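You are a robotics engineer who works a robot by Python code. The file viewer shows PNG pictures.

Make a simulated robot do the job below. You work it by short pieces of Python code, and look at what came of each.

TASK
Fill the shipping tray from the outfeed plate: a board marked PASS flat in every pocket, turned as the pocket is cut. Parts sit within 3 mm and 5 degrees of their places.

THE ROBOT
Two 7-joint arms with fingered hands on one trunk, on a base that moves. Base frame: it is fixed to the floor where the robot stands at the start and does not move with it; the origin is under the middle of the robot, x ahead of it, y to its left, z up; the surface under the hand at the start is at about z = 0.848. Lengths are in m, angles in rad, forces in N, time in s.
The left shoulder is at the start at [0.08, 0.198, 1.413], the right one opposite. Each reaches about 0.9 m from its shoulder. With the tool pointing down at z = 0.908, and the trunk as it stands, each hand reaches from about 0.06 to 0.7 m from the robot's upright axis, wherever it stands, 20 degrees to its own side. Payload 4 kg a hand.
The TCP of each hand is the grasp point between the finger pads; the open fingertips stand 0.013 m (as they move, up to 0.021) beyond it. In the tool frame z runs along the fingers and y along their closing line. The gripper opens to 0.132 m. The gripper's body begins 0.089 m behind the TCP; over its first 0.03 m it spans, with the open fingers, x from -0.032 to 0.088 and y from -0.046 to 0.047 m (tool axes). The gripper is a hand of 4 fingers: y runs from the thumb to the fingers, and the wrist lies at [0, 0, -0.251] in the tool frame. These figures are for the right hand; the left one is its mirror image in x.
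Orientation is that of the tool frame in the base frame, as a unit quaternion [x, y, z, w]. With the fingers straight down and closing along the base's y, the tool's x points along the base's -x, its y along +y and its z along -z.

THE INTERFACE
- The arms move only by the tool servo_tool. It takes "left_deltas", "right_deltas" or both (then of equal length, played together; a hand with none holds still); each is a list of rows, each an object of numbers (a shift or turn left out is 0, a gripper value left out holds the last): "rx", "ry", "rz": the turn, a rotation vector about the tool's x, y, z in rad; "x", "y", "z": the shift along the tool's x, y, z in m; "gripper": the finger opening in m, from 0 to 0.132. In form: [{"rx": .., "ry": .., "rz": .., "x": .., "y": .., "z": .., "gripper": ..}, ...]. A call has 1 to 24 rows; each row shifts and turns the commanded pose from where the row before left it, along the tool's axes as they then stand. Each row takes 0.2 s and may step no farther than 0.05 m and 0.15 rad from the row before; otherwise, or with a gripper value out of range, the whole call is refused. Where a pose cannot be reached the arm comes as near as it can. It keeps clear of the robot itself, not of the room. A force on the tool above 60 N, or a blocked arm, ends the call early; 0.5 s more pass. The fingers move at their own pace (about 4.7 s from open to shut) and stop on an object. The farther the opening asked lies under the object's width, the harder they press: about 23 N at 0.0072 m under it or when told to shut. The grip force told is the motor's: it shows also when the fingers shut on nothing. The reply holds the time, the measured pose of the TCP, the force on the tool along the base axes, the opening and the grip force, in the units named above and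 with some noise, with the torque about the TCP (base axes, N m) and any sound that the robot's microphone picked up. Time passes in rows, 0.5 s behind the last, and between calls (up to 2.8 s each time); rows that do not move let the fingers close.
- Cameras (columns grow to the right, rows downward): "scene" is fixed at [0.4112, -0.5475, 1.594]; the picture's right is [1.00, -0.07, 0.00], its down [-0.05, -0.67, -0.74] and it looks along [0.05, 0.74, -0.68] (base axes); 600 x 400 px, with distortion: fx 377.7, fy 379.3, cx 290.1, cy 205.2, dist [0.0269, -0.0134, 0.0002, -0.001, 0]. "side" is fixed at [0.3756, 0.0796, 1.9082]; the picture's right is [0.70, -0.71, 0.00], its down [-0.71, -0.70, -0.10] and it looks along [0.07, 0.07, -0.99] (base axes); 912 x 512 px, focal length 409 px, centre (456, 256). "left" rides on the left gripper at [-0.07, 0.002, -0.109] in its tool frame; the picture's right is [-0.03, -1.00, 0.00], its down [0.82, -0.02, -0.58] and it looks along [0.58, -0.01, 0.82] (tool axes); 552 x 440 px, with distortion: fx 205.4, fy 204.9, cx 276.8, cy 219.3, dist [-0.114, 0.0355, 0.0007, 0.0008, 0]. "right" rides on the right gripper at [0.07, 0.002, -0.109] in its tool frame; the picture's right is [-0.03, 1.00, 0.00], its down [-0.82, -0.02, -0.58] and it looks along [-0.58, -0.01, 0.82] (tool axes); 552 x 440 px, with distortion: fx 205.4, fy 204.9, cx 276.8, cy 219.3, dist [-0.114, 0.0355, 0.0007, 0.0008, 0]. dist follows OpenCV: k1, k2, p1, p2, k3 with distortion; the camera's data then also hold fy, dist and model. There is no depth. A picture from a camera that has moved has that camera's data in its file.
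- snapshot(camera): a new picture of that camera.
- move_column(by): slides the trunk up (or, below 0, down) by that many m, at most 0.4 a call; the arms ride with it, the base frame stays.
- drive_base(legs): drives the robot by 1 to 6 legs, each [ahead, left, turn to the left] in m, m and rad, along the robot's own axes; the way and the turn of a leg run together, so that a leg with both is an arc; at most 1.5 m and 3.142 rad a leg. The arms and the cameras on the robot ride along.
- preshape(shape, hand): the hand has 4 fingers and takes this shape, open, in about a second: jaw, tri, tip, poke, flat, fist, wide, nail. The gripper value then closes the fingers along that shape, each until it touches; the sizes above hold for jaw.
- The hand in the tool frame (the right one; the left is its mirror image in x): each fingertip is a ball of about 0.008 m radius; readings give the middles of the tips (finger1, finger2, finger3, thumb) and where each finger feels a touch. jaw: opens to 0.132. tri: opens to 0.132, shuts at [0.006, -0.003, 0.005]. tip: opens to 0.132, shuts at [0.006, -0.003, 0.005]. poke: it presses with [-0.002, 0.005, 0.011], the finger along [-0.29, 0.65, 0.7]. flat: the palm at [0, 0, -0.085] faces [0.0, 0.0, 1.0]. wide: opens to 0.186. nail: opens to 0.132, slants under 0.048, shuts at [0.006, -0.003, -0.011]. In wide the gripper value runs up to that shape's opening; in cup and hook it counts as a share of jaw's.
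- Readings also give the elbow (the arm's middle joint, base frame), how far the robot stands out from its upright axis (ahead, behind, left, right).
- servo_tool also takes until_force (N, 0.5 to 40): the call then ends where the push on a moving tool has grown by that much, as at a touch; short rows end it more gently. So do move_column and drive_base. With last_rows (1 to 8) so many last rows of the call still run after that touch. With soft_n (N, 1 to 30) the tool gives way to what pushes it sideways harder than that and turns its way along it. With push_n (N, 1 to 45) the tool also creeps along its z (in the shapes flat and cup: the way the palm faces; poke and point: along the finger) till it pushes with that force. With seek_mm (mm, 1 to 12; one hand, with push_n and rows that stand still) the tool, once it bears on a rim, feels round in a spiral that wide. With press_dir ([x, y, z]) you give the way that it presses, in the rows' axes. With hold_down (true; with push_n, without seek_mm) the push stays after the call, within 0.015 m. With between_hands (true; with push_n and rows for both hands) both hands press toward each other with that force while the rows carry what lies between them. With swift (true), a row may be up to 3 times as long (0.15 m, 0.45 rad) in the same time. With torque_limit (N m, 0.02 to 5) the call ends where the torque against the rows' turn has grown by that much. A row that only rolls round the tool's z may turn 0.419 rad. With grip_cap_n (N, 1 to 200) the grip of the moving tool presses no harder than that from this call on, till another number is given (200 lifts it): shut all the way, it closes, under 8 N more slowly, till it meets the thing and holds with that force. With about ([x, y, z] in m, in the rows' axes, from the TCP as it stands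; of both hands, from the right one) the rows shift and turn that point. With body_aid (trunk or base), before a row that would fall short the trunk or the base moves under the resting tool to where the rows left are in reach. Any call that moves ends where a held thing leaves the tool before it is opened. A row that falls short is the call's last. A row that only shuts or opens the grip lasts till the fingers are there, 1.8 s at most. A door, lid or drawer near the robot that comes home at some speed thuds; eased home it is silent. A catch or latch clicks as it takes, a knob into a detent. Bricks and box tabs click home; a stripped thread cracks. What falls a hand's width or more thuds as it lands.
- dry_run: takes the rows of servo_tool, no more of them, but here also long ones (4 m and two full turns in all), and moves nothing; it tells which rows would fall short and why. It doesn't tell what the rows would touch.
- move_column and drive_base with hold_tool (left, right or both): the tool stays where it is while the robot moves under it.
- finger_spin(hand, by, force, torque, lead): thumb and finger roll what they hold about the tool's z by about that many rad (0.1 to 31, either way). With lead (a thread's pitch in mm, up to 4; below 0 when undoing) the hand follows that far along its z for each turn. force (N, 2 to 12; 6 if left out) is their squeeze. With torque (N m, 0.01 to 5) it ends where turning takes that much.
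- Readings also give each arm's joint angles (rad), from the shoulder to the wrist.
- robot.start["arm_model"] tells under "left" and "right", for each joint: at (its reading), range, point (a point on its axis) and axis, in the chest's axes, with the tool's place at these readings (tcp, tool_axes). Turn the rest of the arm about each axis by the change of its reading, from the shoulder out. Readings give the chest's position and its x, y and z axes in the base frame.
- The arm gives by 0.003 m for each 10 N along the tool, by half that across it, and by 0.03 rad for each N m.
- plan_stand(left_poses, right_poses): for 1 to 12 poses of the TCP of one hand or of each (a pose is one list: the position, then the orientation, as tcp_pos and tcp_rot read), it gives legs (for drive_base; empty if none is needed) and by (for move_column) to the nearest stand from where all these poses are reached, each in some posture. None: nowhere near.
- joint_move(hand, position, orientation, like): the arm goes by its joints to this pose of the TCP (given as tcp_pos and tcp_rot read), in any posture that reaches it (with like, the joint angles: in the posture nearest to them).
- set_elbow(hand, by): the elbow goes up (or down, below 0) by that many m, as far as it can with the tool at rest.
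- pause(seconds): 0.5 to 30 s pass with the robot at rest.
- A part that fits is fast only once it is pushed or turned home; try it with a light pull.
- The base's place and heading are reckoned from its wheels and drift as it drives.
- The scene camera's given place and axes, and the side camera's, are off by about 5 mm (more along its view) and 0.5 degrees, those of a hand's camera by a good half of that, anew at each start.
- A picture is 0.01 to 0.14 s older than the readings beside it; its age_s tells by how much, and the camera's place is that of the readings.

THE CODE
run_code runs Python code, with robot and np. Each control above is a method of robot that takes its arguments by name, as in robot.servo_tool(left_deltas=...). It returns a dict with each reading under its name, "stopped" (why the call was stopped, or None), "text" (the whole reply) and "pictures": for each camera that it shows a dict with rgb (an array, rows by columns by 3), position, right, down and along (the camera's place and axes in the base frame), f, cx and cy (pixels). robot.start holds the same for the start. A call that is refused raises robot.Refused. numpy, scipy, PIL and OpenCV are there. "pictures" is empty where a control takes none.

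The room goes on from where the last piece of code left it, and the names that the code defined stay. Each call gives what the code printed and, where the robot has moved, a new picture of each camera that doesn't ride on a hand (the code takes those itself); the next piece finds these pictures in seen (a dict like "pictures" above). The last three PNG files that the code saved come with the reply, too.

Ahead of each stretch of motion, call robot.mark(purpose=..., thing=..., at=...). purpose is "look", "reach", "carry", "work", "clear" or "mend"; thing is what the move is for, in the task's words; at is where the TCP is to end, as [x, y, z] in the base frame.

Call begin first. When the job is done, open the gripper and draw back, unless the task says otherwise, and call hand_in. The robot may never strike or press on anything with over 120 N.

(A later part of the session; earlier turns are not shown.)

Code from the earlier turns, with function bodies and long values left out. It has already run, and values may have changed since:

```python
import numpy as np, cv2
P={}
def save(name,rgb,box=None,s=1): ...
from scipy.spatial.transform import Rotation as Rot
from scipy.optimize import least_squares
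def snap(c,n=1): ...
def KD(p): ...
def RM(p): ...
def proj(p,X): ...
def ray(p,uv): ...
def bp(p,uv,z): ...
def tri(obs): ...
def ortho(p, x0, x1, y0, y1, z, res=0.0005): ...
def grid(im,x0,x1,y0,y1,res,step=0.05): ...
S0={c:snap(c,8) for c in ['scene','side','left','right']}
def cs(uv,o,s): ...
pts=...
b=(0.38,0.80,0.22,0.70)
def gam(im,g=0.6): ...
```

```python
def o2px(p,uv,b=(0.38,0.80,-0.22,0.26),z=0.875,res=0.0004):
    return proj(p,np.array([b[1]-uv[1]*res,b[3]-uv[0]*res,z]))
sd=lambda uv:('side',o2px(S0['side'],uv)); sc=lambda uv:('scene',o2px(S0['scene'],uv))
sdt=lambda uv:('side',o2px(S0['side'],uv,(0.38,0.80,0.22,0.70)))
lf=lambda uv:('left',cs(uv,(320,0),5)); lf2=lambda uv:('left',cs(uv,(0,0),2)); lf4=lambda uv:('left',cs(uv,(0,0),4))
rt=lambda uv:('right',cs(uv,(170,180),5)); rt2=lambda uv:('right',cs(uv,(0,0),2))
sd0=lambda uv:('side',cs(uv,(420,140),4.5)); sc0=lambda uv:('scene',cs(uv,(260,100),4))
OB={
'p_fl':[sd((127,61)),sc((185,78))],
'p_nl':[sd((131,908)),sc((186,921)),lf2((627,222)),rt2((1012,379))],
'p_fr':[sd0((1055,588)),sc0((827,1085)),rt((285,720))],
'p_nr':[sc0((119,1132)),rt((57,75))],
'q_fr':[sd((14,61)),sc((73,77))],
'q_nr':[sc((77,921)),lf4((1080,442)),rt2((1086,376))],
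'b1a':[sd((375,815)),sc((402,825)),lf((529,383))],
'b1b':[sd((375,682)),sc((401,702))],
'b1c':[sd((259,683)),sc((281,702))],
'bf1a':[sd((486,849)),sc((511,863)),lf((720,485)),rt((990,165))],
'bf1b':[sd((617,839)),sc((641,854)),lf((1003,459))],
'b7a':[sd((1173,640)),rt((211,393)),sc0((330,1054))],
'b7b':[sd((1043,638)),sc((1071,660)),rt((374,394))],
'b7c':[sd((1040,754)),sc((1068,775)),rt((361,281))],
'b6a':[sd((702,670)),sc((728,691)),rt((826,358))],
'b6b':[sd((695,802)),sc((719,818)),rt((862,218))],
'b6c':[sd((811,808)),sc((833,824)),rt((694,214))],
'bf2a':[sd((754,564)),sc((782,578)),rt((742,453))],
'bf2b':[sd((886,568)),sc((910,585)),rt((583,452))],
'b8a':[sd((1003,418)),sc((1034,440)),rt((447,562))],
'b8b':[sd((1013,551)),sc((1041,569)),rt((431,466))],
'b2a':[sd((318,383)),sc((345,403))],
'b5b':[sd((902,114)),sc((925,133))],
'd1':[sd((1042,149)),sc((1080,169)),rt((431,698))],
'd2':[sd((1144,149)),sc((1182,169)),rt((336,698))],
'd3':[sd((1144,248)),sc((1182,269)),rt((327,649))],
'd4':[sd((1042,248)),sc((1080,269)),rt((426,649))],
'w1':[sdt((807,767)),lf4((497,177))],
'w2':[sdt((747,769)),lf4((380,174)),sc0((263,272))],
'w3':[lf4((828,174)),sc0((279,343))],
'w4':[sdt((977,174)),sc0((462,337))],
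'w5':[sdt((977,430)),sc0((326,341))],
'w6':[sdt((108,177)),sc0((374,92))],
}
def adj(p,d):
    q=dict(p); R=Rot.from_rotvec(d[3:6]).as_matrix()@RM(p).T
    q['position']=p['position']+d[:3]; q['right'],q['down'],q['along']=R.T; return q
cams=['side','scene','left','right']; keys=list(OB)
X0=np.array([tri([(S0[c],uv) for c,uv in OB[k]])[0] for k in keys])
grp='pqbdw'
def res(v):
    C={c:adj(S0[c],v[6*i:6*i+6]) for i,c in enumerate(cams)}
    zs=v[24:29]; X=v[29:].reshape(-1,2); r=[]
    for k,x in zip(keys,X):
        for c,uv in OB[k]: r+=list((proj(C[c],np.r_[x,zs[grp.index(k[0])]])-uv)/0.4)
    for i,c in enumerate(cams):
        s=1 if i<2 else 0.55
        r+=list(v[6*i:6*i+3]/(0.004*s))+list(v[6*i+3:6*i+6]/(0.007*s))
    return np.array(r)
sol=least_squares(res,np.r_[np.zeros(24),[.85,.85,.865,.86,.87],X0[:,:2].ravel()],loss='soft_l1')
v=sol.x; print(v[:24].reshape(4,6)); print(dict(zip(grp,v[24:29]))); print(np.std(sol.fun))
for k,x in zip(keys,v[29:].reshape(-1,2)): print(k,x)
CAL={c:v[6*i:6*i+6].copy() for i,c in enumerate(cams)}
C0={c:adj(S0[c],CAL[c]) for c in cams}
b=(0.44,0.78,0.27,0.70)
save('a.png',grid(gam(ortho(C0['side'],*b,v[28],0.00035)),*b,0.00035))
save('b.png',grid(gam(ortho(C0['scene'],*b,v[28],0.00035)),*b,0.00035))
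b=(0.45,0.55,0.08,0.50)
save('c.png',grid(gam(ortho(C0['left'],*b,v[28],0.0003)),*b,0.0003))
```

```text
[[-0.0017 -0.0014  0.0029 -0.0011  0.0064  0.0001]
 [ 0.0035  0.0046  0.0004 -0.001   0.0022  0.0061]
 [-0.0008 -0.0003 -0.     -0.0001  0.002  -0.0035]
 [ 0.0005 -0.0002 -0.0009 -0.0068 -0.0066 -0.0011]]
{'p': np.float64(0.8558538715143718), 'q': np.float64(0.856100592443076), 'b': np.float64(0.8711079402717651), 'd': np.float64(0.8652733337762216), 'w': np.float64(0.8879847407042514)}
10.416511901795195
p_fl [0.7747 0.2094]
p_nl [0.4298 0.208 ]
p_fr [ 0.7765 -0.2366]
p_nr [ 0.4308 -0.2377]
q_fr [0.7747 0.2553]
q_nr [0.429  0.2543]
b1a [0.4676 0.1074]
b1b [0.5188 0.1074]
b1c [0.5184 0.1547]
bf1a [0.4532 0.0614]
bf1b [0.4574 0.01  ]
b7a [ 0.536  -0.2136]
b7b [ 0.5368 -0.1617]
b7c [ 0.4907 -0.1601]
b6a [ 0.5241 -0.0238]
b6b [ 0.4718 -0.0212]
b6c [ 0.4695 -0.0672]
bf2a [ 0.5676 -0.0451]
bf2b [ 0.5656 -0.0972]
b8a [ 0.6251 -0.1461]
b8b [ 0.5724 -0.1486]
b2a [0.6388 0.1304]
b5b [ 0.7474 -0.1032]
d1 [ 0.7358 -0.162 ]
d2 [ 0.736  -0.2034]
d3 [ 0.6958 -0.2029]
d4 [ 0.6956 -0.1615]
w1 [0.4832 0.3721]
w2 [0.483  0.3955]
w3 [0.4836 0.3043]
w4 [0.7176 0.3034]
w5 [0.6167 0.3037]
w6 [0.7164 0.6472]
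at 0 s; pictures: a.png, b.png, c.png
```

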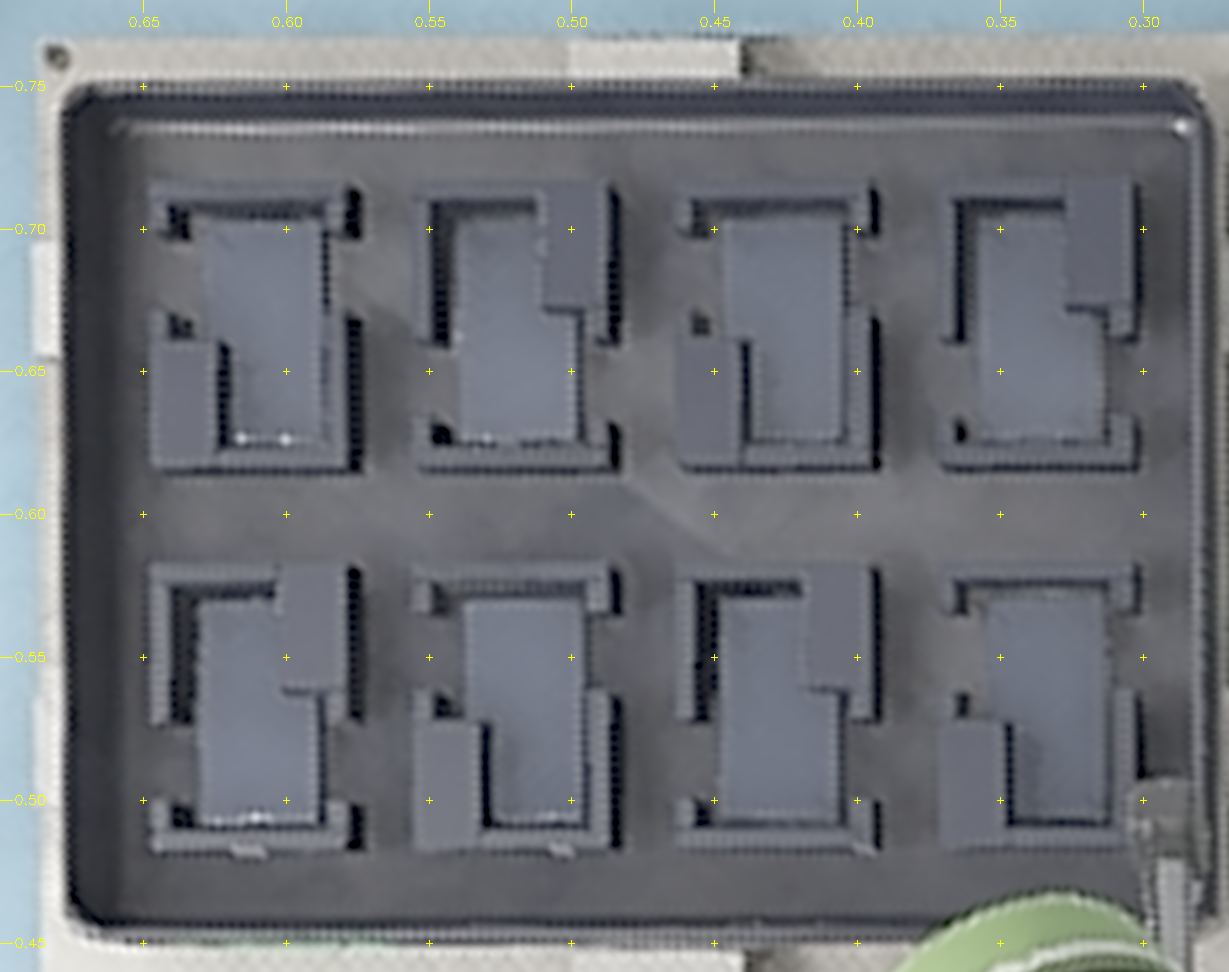

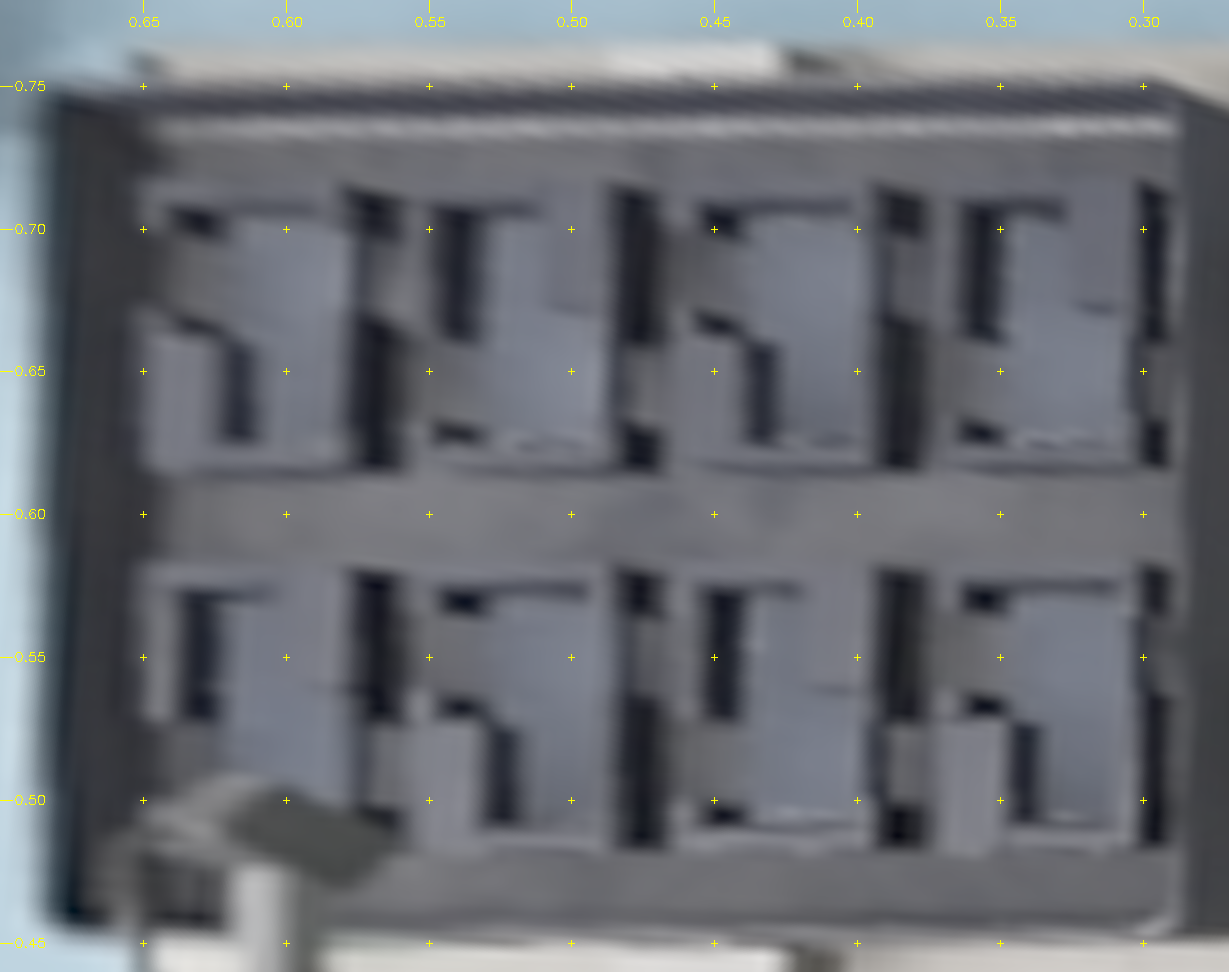

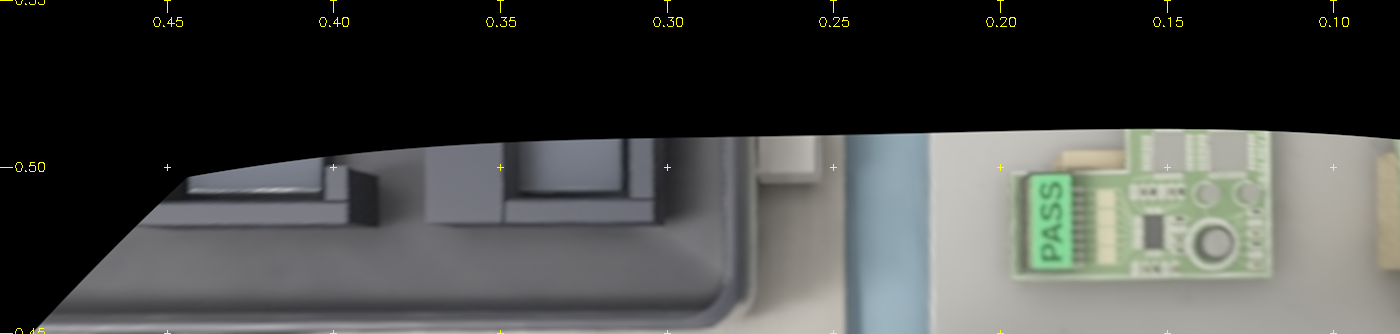

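```python
i=0
for k in keys:
    for c,uv in OB[k]:
        if np.abs(sol.fun[i:i+2]).max()>2: print(k,c,sol.fun[i:i+2]*0.4)
        i+=2
robot.mark(purpose="reach",thing="board marked PASS",at=[0.616,0.156,0.875])
r=robot.preshape(shape="tip",hand="left")
print(r['text'])
p=snap('left',2); save('a.png',gam(p['rgb']),None,2)
```

```text
bf1a right [36.9523 -1.6932]
b8b right [-0.8079  0.3433]
w2 scene [-31.8247  -0.0761]
w3 scene [-33.442    1.0255]
time_s: 0.9
left_tcp_pos: [0.3868, 0.2461, 0.9875]
left_tcp_rot: [-0.001, 1.0, 0.0, -0.001]
left_wrist_force: [0.0, 0.2, 0.6]
left_ft_torque: [0.03, -0.03, -0.03]
left_width: 0.132
left_grip_force: 0.1
left_shape: tip
left_fingertips: [[-0.0175, 0.0739, 0.0054], [0.0178, 0.0741, 0.0053], [0.0177, -0.0743, 0.005], [-0.0189, -0.075, 0.0052]]
left_joint angles: [0.155, -0.689, 1.258, 1.377, 1.011, -2.534, 2.426]
left_elbow: [0.0928, 0.2008, 1.1587]
right_tcp_pos: [0.3736, -0.1045, 0.9874]
right_tcp_rot: [-0.001, 1.0, 0.0, -0.001]
right_wrist_force: [-0.9, -0.9, 0.6]
right_ft_torque: [-0.05, 0.0, 0.0]
right_width: 0.1321
right_grip_force: 0.0
right_shape: jaw
right_fingertips: [[0.0176, 0.0741, 0.0048], [-0.0178, 0.0741, 0.0056], [-0.0185, -0.074, 0.0053], [0.0183, -0.0742, 0.0046]]
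right_joint angles: [-0.305, -0.567, 1.035, 1.557, 1.958, 2.74, 0.693]
right_elbow: [0.0976, -0.1951, 1.1388]
trunk travel left (down, up): [-0.822, 0.018]
robot x, y, heading: [0.0079, -0.0, 0.002]
stands out: [0.483, 0.275, 0.329, 0.293]
chest position: [0.0011, 0.0002, 1.4137]
chest axes: [[1.0, 0.0, -0.0011], [0.0, 1.0, -0.0002], [0.0011, 0.0002, 1.0]]
at 1 s; pictures: scene, side, a.png
```

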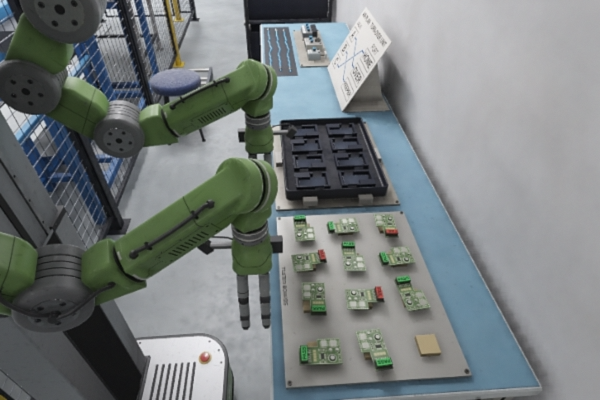

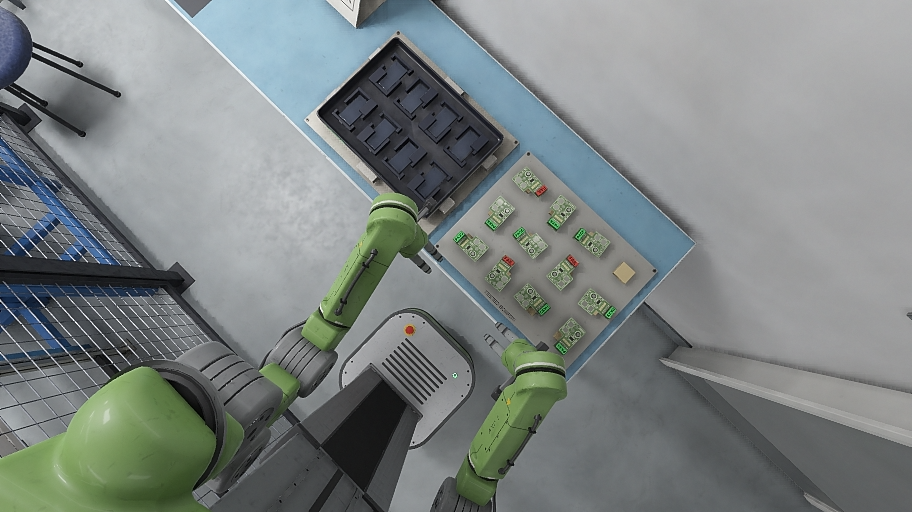

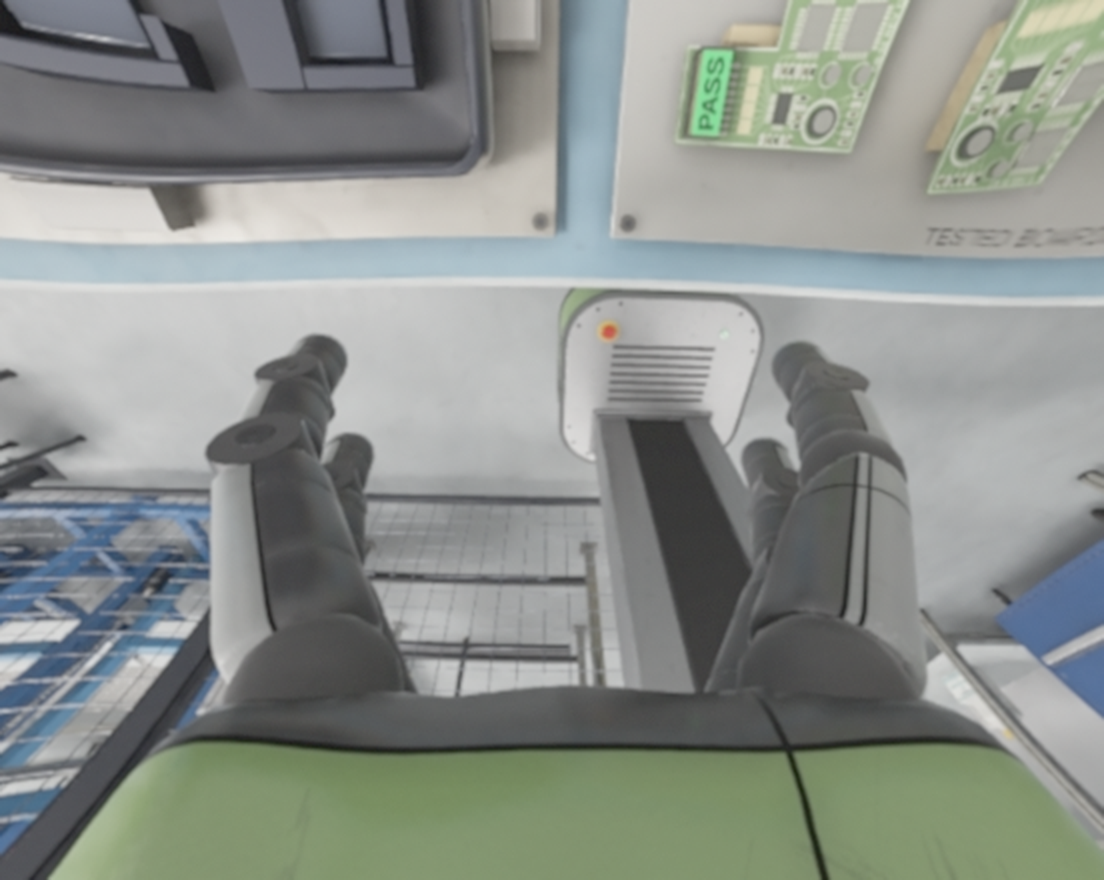

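```python
OB['bf1a']=OB['bf1a'][:3]; OB['w2']=OB['w2'][:2]; OB['w3']=[lf4((828,174)),sc0((147,349))]
sol=least_squares(res,sol.x,loss='soft_l1'); v=sol.x
print(v[:24].reshape(4,6)); print(dict(zip(grp,v[24:29])),np.std(sol.fun))
CAL={c:v[6*i:6*i+6].copy() for i,c in enumerate(cams)}; C0={c:adj(S0[c],CAL[c]) for c in cams}
XY=dict(zip(keys,v[29:].reshape(-1,2))); print(XY)
print('base',bp(C0['right'],[cs((600,105),(0,0),2)],0.2), 'leg foot',bp(C0['right'],[cs((505,220),(0,0),2)],0.0))
AM=robot.start['arm_model']['left']
def fk(q):
    R=np.eye(3); t=np.zeros(3); pts=[]
    for i in range(7):
        a=np.array(AM['axis'][i]); a=a/np.linalg.norm(a); p=np.array(AM['point'][i])
        pts.append(R@p+t)
        Ri=Rot.from_rotvec(a*(q[i]-AM['at'][i])).as_matrix()
        t=t+R@(p-Ri@p); R=R@Ri
    return R@np.array(AM['tcp'])+t, R@np.array(AM['tool_axes']).T, np.array(pts)
lo,hi=np.array(AM['range']).T
def Rz(a): return Rot.from_euler('z',a).as_matrix()
def Ry(a): return Rot.from_euler('y',a).as_matrix()
RD=np.diag([-1.,1,-1]); TH=np.radians(28); GP=np.array([0.018,0,0.005])
def hand(g,yaw,th=None):
    th=TH if th is None else th
    R=Rz(yaw)@Ry(-th)@RD
    return np.array(g)-R@GP,R
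print(hand([0,0,0],0))
def ik(p,R,q0):
    l=lo.copy();h=hi.copy(); l[6]=-9;h[6]=9
    def f(q):
        a,b,_=fk(q); return np.r_[(a-p)*10,Rot.from_matrix(b@R.T).as_rotvec(),(q-q0)*0.003]
    s=least_squares(f,np.clip(q0,l+1e-3,h-1e-3),bounds=(l,h)); return s.x,np.linalg.norm(s.fun[:6])
def test(base,turn,tg,dz=0):
    ch=np.array([base[0],base[1],1.4137+dz]); Rb=Rz(turn)
    for n,g,yaw in tg:
        q=np.array(AM['at']); p0=np.array(AM['tcp'])
        g1=Rb.T@(np.array(g)-ch)
        for s in np.linspace(0,1,8)[1:]:
            p,R=hand(p0+(g1-p0)*s,(np.radians(yaw)-turn)*s,TH*s); q,e=ik(p,R,q)
        print(n,yaw,np.round(q,2),round(e,3))
tg=[('B1',(.493,.13,.87),-90),('B2',(.616,.156,.87),0),('B2',(.616,.156,.87),-180),('B3',(.605,.03,.87),-90),('B4',(.728,.045,.87),0),('B5',(.72,-.08,.87),-90),('B6',(.497,-.045,.87),-90),('B7',(.513,-.187,.87),0),('B7',(.513,-.187,.87),-180),('B8',(.6,-.17,.87),-90),
('N1',(.552,.338,.88),0),('N1',(.552,.338,.88),-180),('N2',(.514,.43,.88),0),('N2',(.514,.43,.88),-180),('N3',(.552,.52,.88),0),('N4',(.514,.613,.88),0),('N4',(.514,.613,.88),-180),('F1',(.648,.338,.88),0),('F1',(.648,.338,.88),-180),('F2',(.686,.43,.88),0),('F3',(.648,.52,.88),0),('F4',(.686,.613,.88),0)]
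test((0.06,0.14),np.radians(-38),tg)
```

```text
[[-0.0021 -0.0016  0.0028 -0.0005  0.006  -0.0004]
 [ 0.0035  0.0062  0.001  -0.0016  0.0029  0.0049]
 [-0.0011 -0.0002 -0.0002 -0.0002  0.0013 -0.0044]
 [ 0.0008 -0.0003 -0.0008 -0.0048 -0.0078 -0.0008]]
{'p': np.float64(0.8567970079094017), 'q': np.float64(0.8572177176165672), 'b': np.float64(0.8721104296560491), 'd': np.float64(0.8661651811061717), 'w': np.float64(0.8870980964939296)} 0.5414139667584201
{'p_fl': array([0.7746, 0.2095]), 'p_nl': array([0.43  , 0.2082]), 'p_fr': array([ 0.776, -0.236]), 'p_nr': array([ 0.4307, -0.2367]), 'q_fr': array([0.7745, 0.2552]), 'q_nr': array([0.4292, 0.2543]), 'b1a': array([0.4674, 0.1081]), 'b1b': array([0.5188, 0.1078]), 'b1c': array([0.5184, 0.155 ]), 'bf1a': array([0.4529, 0.0626]), 'bf1b': array([0.4571, 0.0112]), 'b7a': array([ 0.5357, -0.2128]), 'b7b': array([ 0.5366, -0.161 ]), 'b7c': array([ 0.4906, -0.1594]), 'b6a': array([ 0.5241, -0.0235]), 'b6b': array([ 0.4718, -0.0209]), 'b6c': array([ 0.4695, -0.0669]), 'bf2a': array([ 0.5675, -0.0448]), 'bf2b': array([ 0.5654, -0.0967]), 'b8a': array([ 0.6247, -0.1455]), 'b8b': array([ 0.5722, -0.148 ]), 'b2a': array([0.6387, 0.1306]), 'b5b': array([ 0.747 , -0.1027]), 'd1': array([ 0.7354, -0.1615]), 'd2': array([ 0.7355, -0.2028]), 'd3': array([ 0.6954, -0.2022]), 'd4': array([ 0.6953, -0.161 ]), 'w1': array([0.4833, 0.3726]), 'w2': array([0.483, 0.396]), 'w3': array([0.4836, 0.3045]), 'w4': array([0.7181, 0.3041]), 'w5': array([0.6171, 0.3046]), 'w6': array([0.7172, 0.6483])}
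base [[ 0.2202 -0.0253  0.2   ]] leg foot [[ 0.4297 -0.2317  0.    ]]
(array([0.0135, 0.    , 0.0129]), array([[-0.8829,  0.    ,  0.4695],
       [ 0.    ,  1.    ,  0.    ],
       [-0.4695,  0.    , -0.8829]]))
B1 -90 [ 0.61 -0.62  0.65  1.64  1.15 -2.    0.75] 0.0
B2 0 [ 0.34 -0.54  0.71  1.51  0.25 -1.43  2.33] 0.0
B2 -180 [ 0.47  0.31  0.32  0.93  1.36 -2.82 -0.1 ] 0.0
B3 -90 [ 0.36 -0.18  0.6   1.25  1.05 -1.84  0.9 ] 0.0
B4 0 [ 0.17  0.    0.59  1.02  0.16 -1.4   2.5 ] 0.0
B5 -90 [ 0.23  0.52  0.26  0.69  0.9  -1.51  0.78] 0.0
B6 -90 [ 0.03 -0.41  0.64  1.45  0.9  -1.67  1.13] 0.0
B7 0 [-0.54  0.13  0.6   0.82  0.04 -1.66  3.33] 0.0
B7 -180 [-0.2   1.07 -0.21  0.33  0.94 -1.83 -0.21] 0.016
B8 -90 [-0.06  0.22  0.44  0.91  0.81 -1.5   1.09] 0.0
N1 0 [ 1.08 -0.71  0.65  1.74  0.63 -1.47  1.55] 0.0
N1 -180 [ 0.88 -0.13  0.86  0.85  1.18 -2.86 -0.52] 0.0
N2 0 [ 1.5  -0.63  0.64  1.69  0.85 -1.64  1.22] 0.0
N2 -180 [ 1.12 -0.11  0.75  0.99  1.06 -2.86 -0.79] 0.0
N3 0 [ 1.59 -0.31  0.62  1.41  0.91 -1.71  1.16] 0.0
N4 0 [ 1.81 -0.08  0.56  1.22  1.   -1.79  0.99] 0.0
N4 -180 [ 1.44  0.53  0.18  0.82  0.55 -2.39 -1.49] 0.0
F1 0 [ 0.96 -0.43  0.67  1.47  0.57 -1.48  1.69] 0.0
F1 -180 [ 0.84  0.48  0.21  0.85  1.08 -2.73 -0.59] 0.0
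F2 0 [ 1.16 -0.16  0.61  1.25  0.67 -1.51  1.49] 0.0
F3 0 [ 1.4  -0.08  0.57  1.19  0.8  -1.58  1.28] 0.0
F4 0 [ 1.49  0.34  0.37  0.85  0.8  -1.47  1.11] 0.0
at 1 s; pictures: none, as the robot has not moved
```

```python
test((0.092,0.105),np.radians(-38),[t for t in tg if t[0] in('B7','N4','N3','N1','N2','F4','B1')])
th=np.radians(-38); A=np.array([[np.sin(th),-(1-np.cos(th))],[1-np.cos(th),np.sin(th)]])/th
a,l=np.linalg.solve(A,[0.09,0.10])
robot.mark(purpose="reach",thing="boards marked PASS on the outfeed plate",at=[0.548,0.06,0.987])
r=robot.drive_base(legs=[[float(a),float(l),float(th)]])
print(r['text']); LAST=r
VIEWS=[]
def look(n=4):
    rs=[robot.snapshot(camera='left') for _ in range(n)]
    ps=[x['pictures']['left'] for x in rs]
    p=dict(ps[-1]); p['rgb']=np.mean([q['rgb'].astype(np.float32) for q in ps],0)
    for k in ['position','right','down','along']: p[k]=np.mean([q[k] for q in ps],0)
    p['rs']=[{k:v for k,v in x.items() if k!='pictures'} for x in rs]
    VIEWS.append(p); return p
p=look(); print(p['rs'][0]['text']); save('a.png',p['rgb'],None,2)
```

```text
B1 -90 [ 0.77 -0.72  0.64  1.73  1.2  -2.08  0.65] 0.0
B7 0 [-0.59 -0.08  0.71  0.97  0.07 -1.74  3.38] 0.0
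B7 -180 [-0.2   0.52  0.24  0.7   1.17 -2.24  0.11] 0.0
N1 0 [ 1.3  -0.74  0.63  1.78  0.74 -1.53  1.36] 0.0
N1 -180 [ 0.98 -0.23  0.91  0.92  1.13 -2.86 -0.64] 0.0
N2 0 [ 1.68 -0.6   0.64  1.67  0.95 -1.74  1.09] 0.0
N2 -180 [ 1.23 -0.12  0.69  1.09  1.01 -2.86 -0.92] 0.0
N3 0 [ 1.73 -0.27  0.61  1.38  0.97 -1.78  1.07] 0.0
N4 0 [ 1.87  0.04  0.42  1.26  0.98 -1.86  0.99] 0.075
N4 -180 [ 1.53  0.54  0.18  0.79  0.47 -2.31 -1.63] 0.0
F4 0 [ 1.58  0.38  0.35  0.83  0.84 -1.5   1.02] 0.0
time_s: 4.2
left_tcp_pos: [0.5493, 0.062, 0.9865]
left_tcp_rot: [0.321, 0.947, 0.0, -0.001]
left_wrist_force: [-0.6, 0.1, 0.2]
left_ft_torque: [-0.02, -0.01, 0.01]
left_width: 0.132
left_grip_force: 0.1
left_shape: tip
left_fingertips: [[-0.0175, 0.0739, 0.0054], [0.0178, 0.0741, 0.0053], [0.0177, -0.0743, 0.005], [-0.0189, -0.075, 0.0052]]
left_joint angles: [0.155, -0.66, 1.215, 1.417, 1.058, -2.594, 2.473]
left_elbow: [0.2875, 0.2022, 1.1544]
right_tcp_pos: [0.324, -0.2091, 0.9858]
right_tcp_rot: [0.32, 0.947, 0.001, -0.001]
right_wrist_force: [0.4, 0.7, 0.6]
right_ft_torque: [-0.02, 0.0, -0.02]
right_width: 0.1321
right_grip_force: 0.0
right_shape: jaw
right_fingertips: [[0.0176, 0.0741, 0.0048], [-0.0178, 0.0741, 0.0056], [-0.0185, -0.074, 0.0053], [0.0183, -0.0742, 0.0046]]
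right_joint angles: [-0.305, -0.588, 1.075, 1.536, 1.967, 2.73, 0.702]
right_elbow: [0.0508, -0.1097, 1.1371]
trunk travel left (down, up): [-0.819, 0.021]
robot x, y, heading: [0.0886, 0.101, -0.653]
stands out: [0.484, 0.275, 0.33, 0.293]
chest position: [0.0921, 0.1014, 1.4086]
chest axes: [[0.7943, -0.6076, -0.0017], [0.6076, 0.7943, -0.0005], [0.0017, -0.0006, 1.0]]
taken
at 4 s; pictures: scene, side, a.png
```

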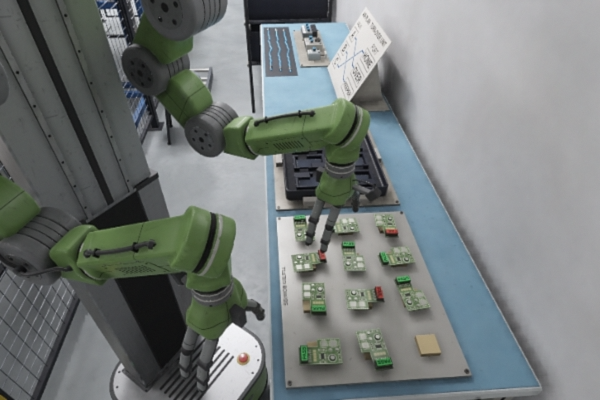

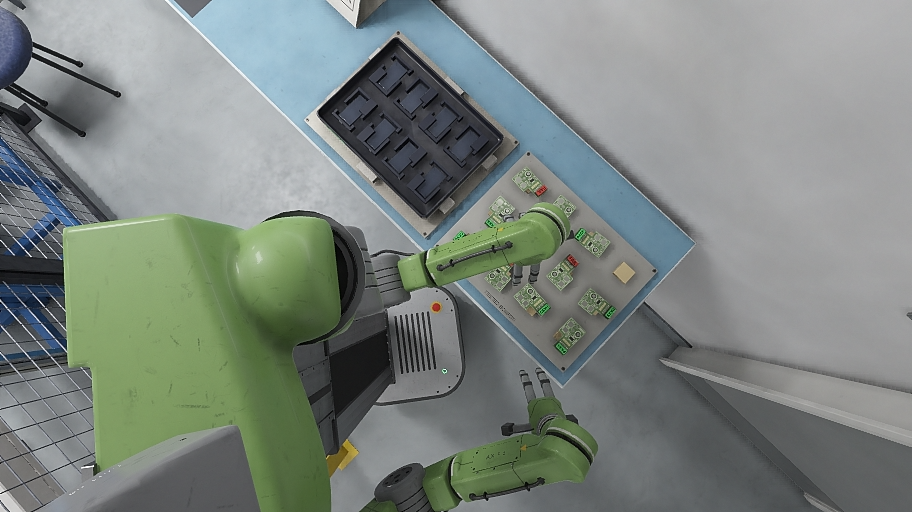

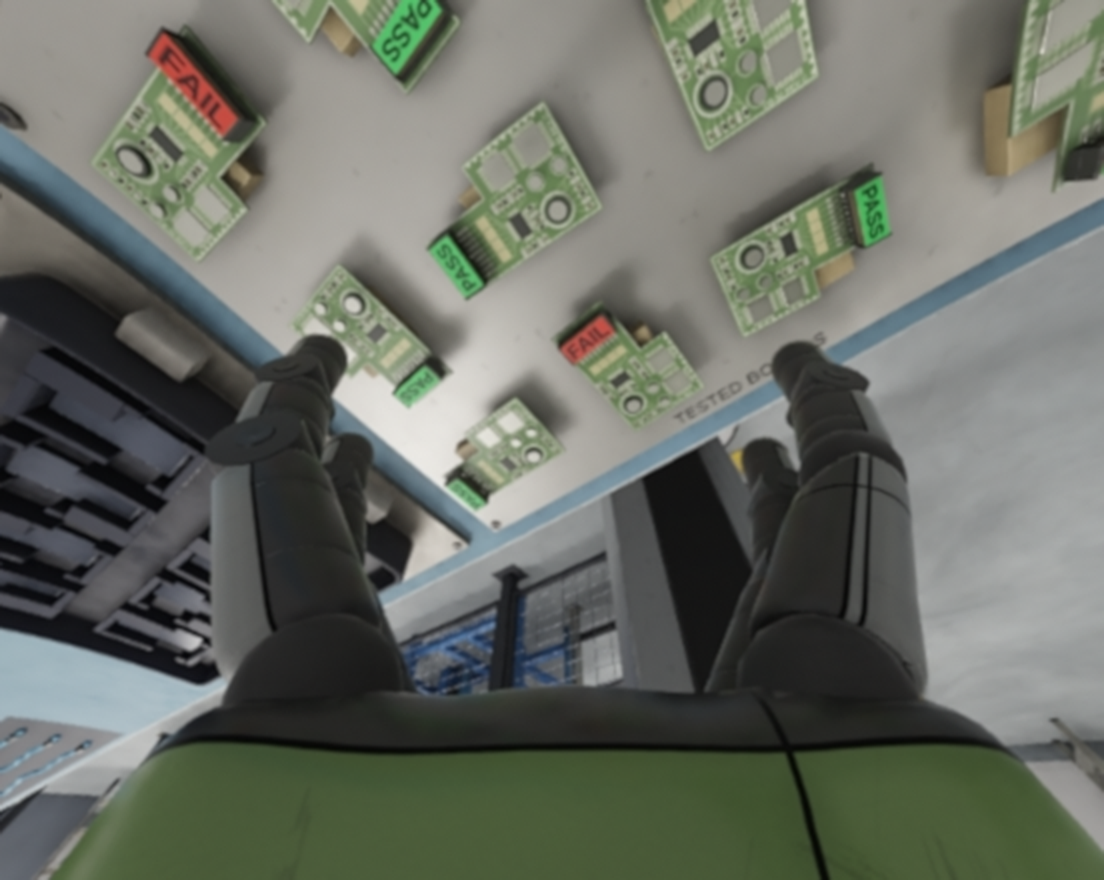

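```python
print(p['rs'][0]); print({k:p[k] for k in ['position','right','down','along']})
for i in range(3):
    q=robot.snapshot(camera='left')['pictures']['left']; print(q['position'],q['right'],q['along'])
print(LAST['left_tcp_pos'],LAST['left_tcp_rot'])
b=(0.41,0.79,-0.20,0.23)
save('a.png',grid(ortho(p,*b,0.872,0.0004),*b,0.0004))
for k,uv in {'b6a':(711,260),'b6b':(746,336),'b6c':(820,296),'bf2a':(708,150),'bf2b':(818,76),'b2a':(339,265),'b1a':(564,449),'b1b':(516,398),'bf1a':(641,428),'bf1b':(704,386)}.items():
    print(k,bp(p,[cs(uv,(0,0),2)],0.872)[0][:2]-XY[k])
```

```text
{'stopped': None, 'text': 'taken', 'taken': ''}
{'position': array([0.6041, 0.0198, 1.0935]), 'right': array([-0.5881, -0.8089,  0.0002]), 'down': array([-0.6593,  0.4795,  0.5792]), 'along': array([-0.4685,  0.3404, -0.8152])}
[0.6041 0.0198 1.0935] [-0.5881 -0.8089  0.0002] [-0.4685  0.3404 -0.8152]
[0.6041 0.0198 1.0935] [-0.5881 -0.8089  0.0002] [-0.4685  0.3404 -0.8152]
[0.6041 0.0198 1.0935] [-0.5881 -0.8089  0.0002] [-0.4685  0.3404 -0.8152]
[0.5493, 0.062, 0.9865] [0.321, 0.947, 0.0, -0.001]
b6a [-0.0027  0.0027]
b6b [-0.0009  0.0008]
b6c [-0.0003  0.0025]
bf2a [0.0002 0.0035]
bf2b [0.0001 0.0045]
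b2a [-0.0035  0.0071]
b1a [-0.0011  0.0036]
b1b [-0.0028  0.0052]
bf1a [-0.0022 -0.0013]
bf1b [-0.002   0.0029]
at 4 s; pictures: a.png
```

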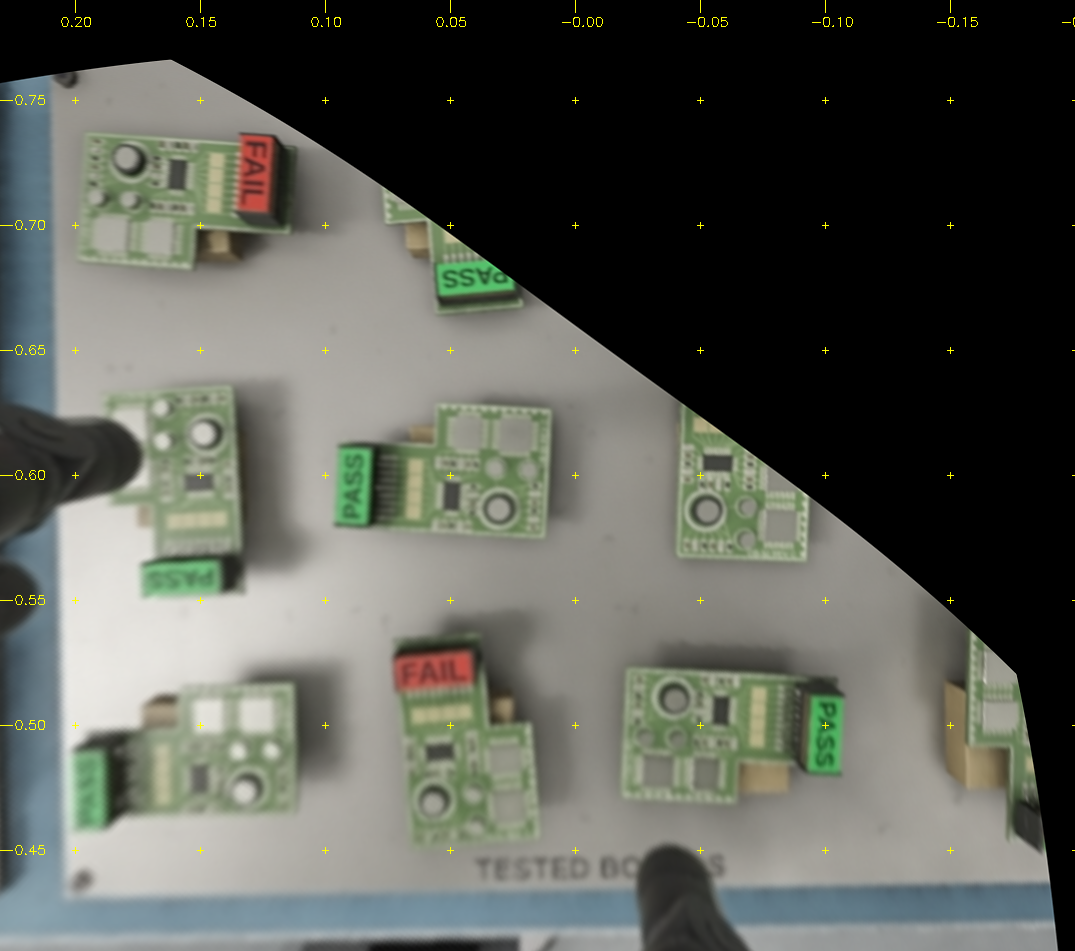

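```python
CT=np.array([-0.07,0.002,-0.109])
RC=Rot.from_matrix([Rot.from_quat(robot.start['left_tcp_rot']).as_matrix().T@RM(S0['left']).T, Rot.from_quat(LAST['left_tcp_rot']).as_matrix().T@RM(p).T]).mean().as_matrix()
def toolpose(p):
    R=RM(p).T@RC.T; return p['position']-R@CT,R
def now():
    return toolpose(robot.snapshot(camera='left')['pictures']['left'])
def rows_from(P0,R0,poses,grips=None):
    rows=[]
    for i,(P1,R1) in enumerate(poses):
        d=R0.T@(P1-P0); w=Rot.from_matrix(R0.T@R1).as_rotvec()
        row=dict(x=float(d[0]),y=float(d[1]),z=float(d[2]),rx=float(w[0]),ry=float(w[1]),rz=float(w[2]))
        if grips is not None and grips[i] is not None: row['gripper']=float(grips[i])
        rows.append(row); P0,R0=P1,R1
    return rows
def yaw_of(R):
    y=np.arctan2(-R[0,1],R[1,1]); return y-2*np.pi if y>np.radians(90) else y
def plan(g1,R1,zsafe=None,up=0.0,step=0.035,rstep=0.13,nmin=3):
    # smooth path of the pinch point; optional straight lift first and an arc over zsafe
    P0,R0=now(); g0=P0+R0@GP; g1=np.array(g1,float)
    y0,y1=yaw_of(R0),yaw_of(R1); A0=Rz(-y0)@R0; A1=Rz(-y1)@R1; w=Rot.from_matrix(A1@A0.T).as_rotvec()
    t=np.linspace(0,1,400)[:,None]
    if zsafe is None:
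        G=g0+(g1-g0)*t; S=t[:,0]
    else:
        a=g0+[0,0,up]; b=np.r_[a[:2],zsafe]; c=np.r_[g1[:2],zsafe]
        B=[(1-t)**5,5*t*(1-t)**4,10*t**2*(1-t)**3,10*t**3*(1-t)**2,5*t**4*(1-t),t**5]
        G=B[0]*a+B[1]*b+B[2]*(b*0.8+c*0.2)+B[3]*(b*0.2+c*0.8)+B[4]*c+B[5]*g1; S=(0.2*B[2]+0.8*B[3]+B[4]+B[5])[:,0]
        if up>0:
            tt=np.linspace(0,1,40)[:-1,None]; G=np.r_[g0+(a-g0)*tt,G]; S=np.r_[np.zeros(39),S]
    Rs=[Rz(y0+(y1-y0)*s)@Rot.from_rotvec(w*s).as_matrix()@A0 for s in S]
    Ps=np.array([g-R@GP for g,R in zip(G,Rs)])
    dl=np.linalg.norm(np.diff(Ps,axis=0),axis=1)/step
    if zsafe is not None and up>0: dl[:39]*=2.0
    dr=np.array([np.linalg.norm(Rot.from_matrix(Rs[i].T@Rs[i+1]).as_rotvec()) for i in range(len(S)-1)])/rstep
    c=np.r_[0,np.cumsum(np.maximum(dl,dr))]
    n=max(nmin,int(np.ceil(c[-1]+1.8)))
    wt=np.ones(n); 
    if n>=5: wt[:2]=[.35,.75]; wt[-2:]=[.75,.35]
    elif n>=3: wt[0]=wt[-1]=0.6
    u=np.cumsum(wt)/wt.sum()*c[-1]
    idx=np.minimum(np.searchsorted(c,u-1e-9),len(c)-1); idx[-1]=len(c)-1
    return rows_from(P0,R0,[(Ps[i],Rs[i]) for i in idx])
def brief(r):
    global LAST; LAST=r
    print('\n'.join(l for l in r['text'].split('\n') if not l.startswith(('right_','stands','chest axes','robot x','trunk','left_shape','left_elbow'))))
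    P,R=now(); print('pinch',P+R@GP,'yaw %.2f'%np.degrees(yaw_of(R)),'tilt/roll',np.degrees(Rot.from_matrix(Rz(-yaw_of(R))@R@RD.T).as_rotvec()),'stopped',r['stopped'])
g=np.array([0.612,0.161,0.905]); P1,R1=hand(g,np.radians(3))
rows=plan(g,R1,nmin=10); rows[0]['gripper']=0.074
print(len(rows)); print(robot.dry_run(left_deltas=rows)['text'])
robot.mark(purpose="reach",thing="board marked PASS",at=P1.tolist())
r=robot.servo_tool(left_deltas=rows); brief(r)
p=look(); save('a.png',gam(p['rgb'],0.8),None,2.4)
```

```text
10
every row is in reach
left fingertips at the last pose, as now bent (base frame): [[0.64, 0.237, 0.925], [0.609, 0.236, 0.908], [0.616, 0.088, 0.908], [0.648, 0.09, 0.925]]
time_s: 7.1
left_tcp_pos: [0.6271, 0.1624, 0.9196]
left_tcp_rot: [-0.024, 0.97, 0.006, 0.243]
left_wrist_force: [0.2, -0.2, 0.4]
left_ft_torque: [-0.01, 0.0, -0.02]
left_width: 0.0736
left_grip_force: 0.1
left_fingertips: [[-0.0177, 0.0448, 0.005], [0.0174, 0.0444, 0.0048], [0.018, -0.0437, 0.0049], [-0.0178, -0.0445, 0.0054]]
left_joint angles: [0.428, -0.712, 0.752, 1.737, 0.323, -1.553, 2.307]
left joints allow a turn about the tool's z of: [5.236, -0.698]
chest position: [0.0928, 0.1027, 1.4084]
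pinch [0.6126 0.1617 0.9062] yaw 2.95 tilt/roll [  0.0567 -28.1349  -0.0142] stopped None
at 7 s; pictures: scene, side, a.png
```

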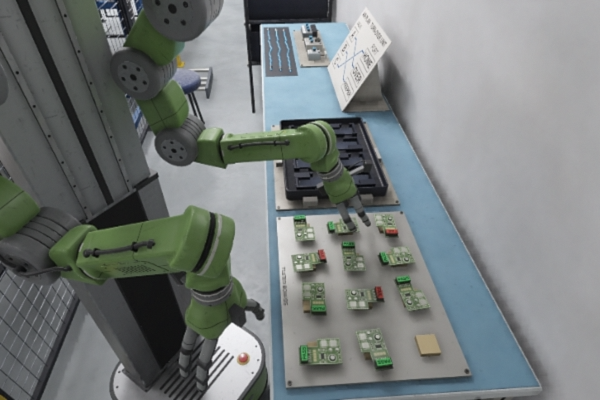

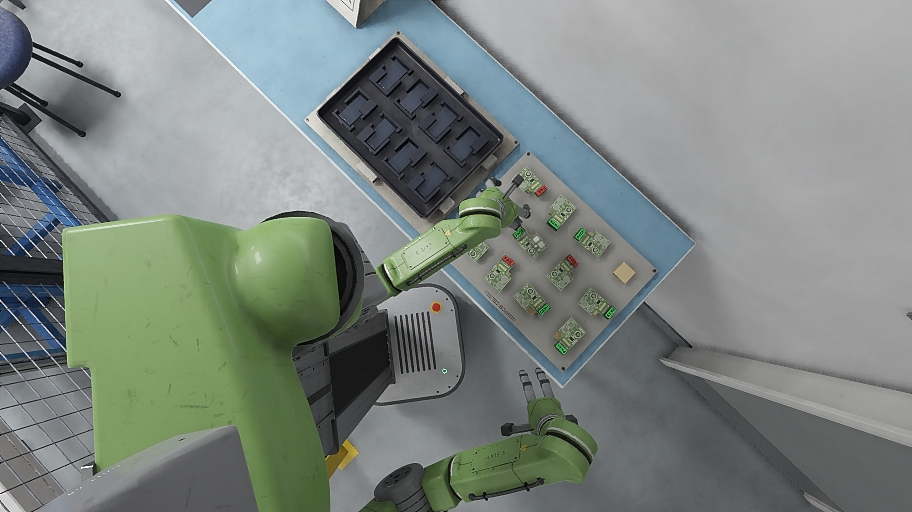

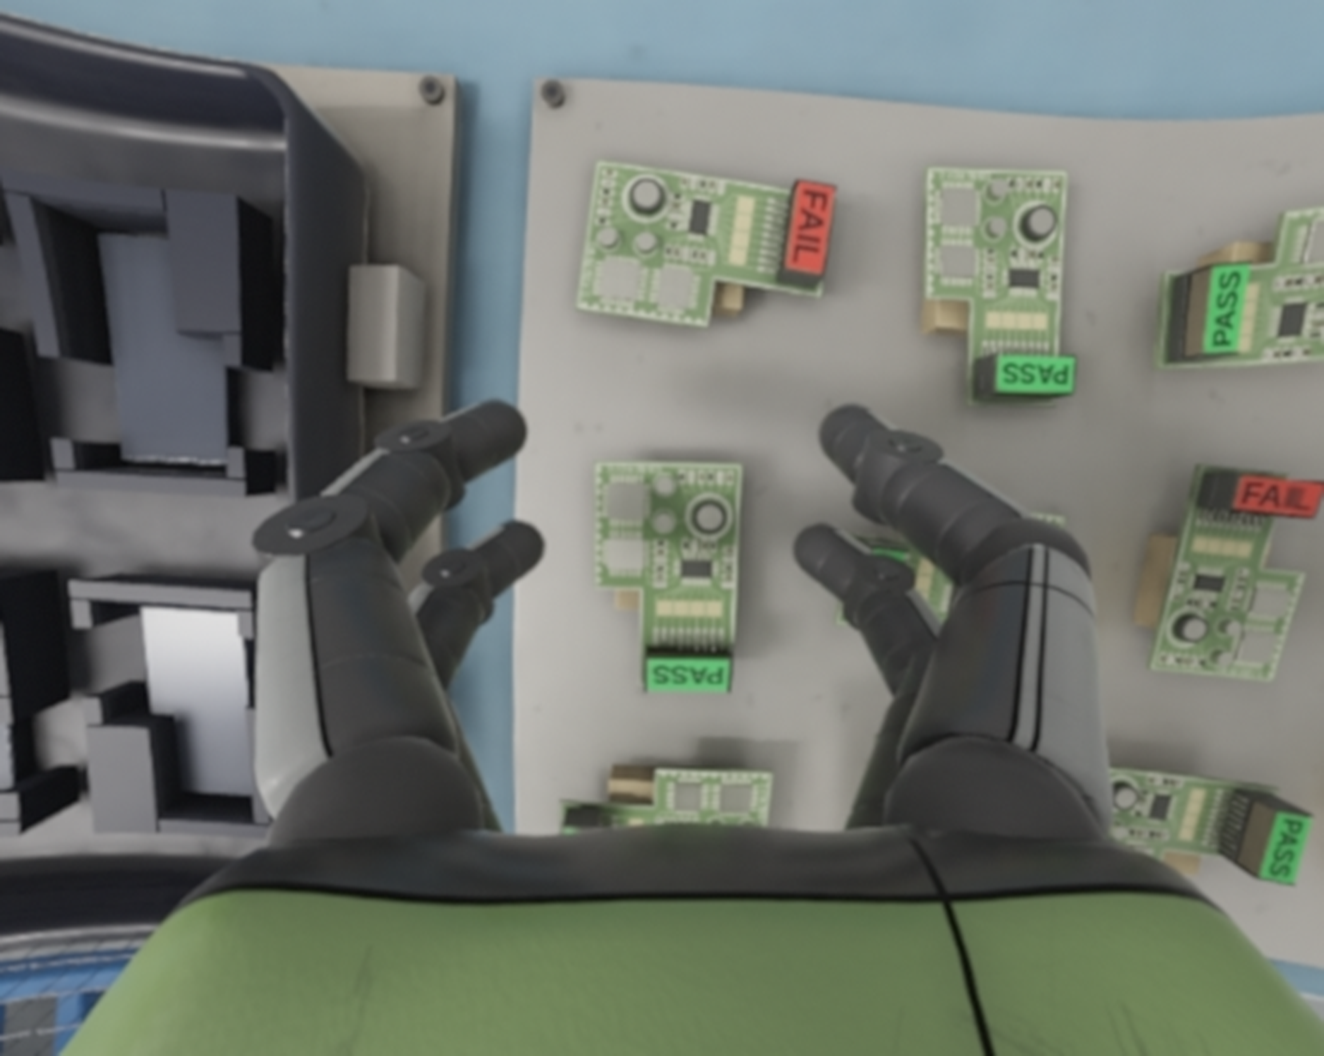

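```python
ZB=0.872
def bview(p,x,y,a,z,res=0.0002,hu=0.052,hv=0.036):
    us=np.arange(hu,-hu,-res); vs=np.arange(hv,-hv,-res); V,U=np.meshgrid(vs,us)
    X=np.stack([x+U*np.cos(a)-V*np.sin(a),y+U*np.sin(a)+V*np.cos(a),np.full_like(U,z)],-1)
    uv=proj(p,X).astype(np.float32)
    return np.clip(cv2.remap(p['rgb'].astype(np.float32),uv[...,0],uv[...,1],cv2.INTER_CUBIC),0,255)
BD={'B2':[0.593,0.160,np.radians(183)],'B4':[0.708,0.049,np.radians(183.5)],'B3':[0.6025,0.052,np.radians(87.5)],'B1':[0.491,0.152,np.radians(90.5)],
'B5':[0.718,-0.060,np.radians(95)],'B6':[0.495,-0.061,np.radians(-93)],'B7':[0.495,-0.183,np.radians(179)],'B8':[0.600,-0.184,np.radians(-87)],
'X1':[0.708,0.156,np.radians(-93.5)],'X2':[0.607,-0.068,np.radians(-2)],'X3':[0.494,0.043,np.radians(4.5)]}
V1=VIEWS[1]
save('a.png',np.hstack([bview(V1,*BD[k],ZB) for k in ['B2','B4','X1']]),None,1.5)
save('b.png',gam(V1['rgb'],0.6),(90,150,470,360),3.6)
save('c.png',gam(V1['rgb'],0.6),(0,0,200,400),3.2)
P,R=toolpose(V1)
for t in LAST['left_fingertips']: print((proj(V1,P+R@np.array(t))-[90,150]+0.5)*3.6-0.5)
```

```text
[413.785  108.9396]
[446.3724 274.8506]
[895.0596 285.702 ]
[938.8989 119.0287]
at 7 s; pictures: a.png, b.png, c.png
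```

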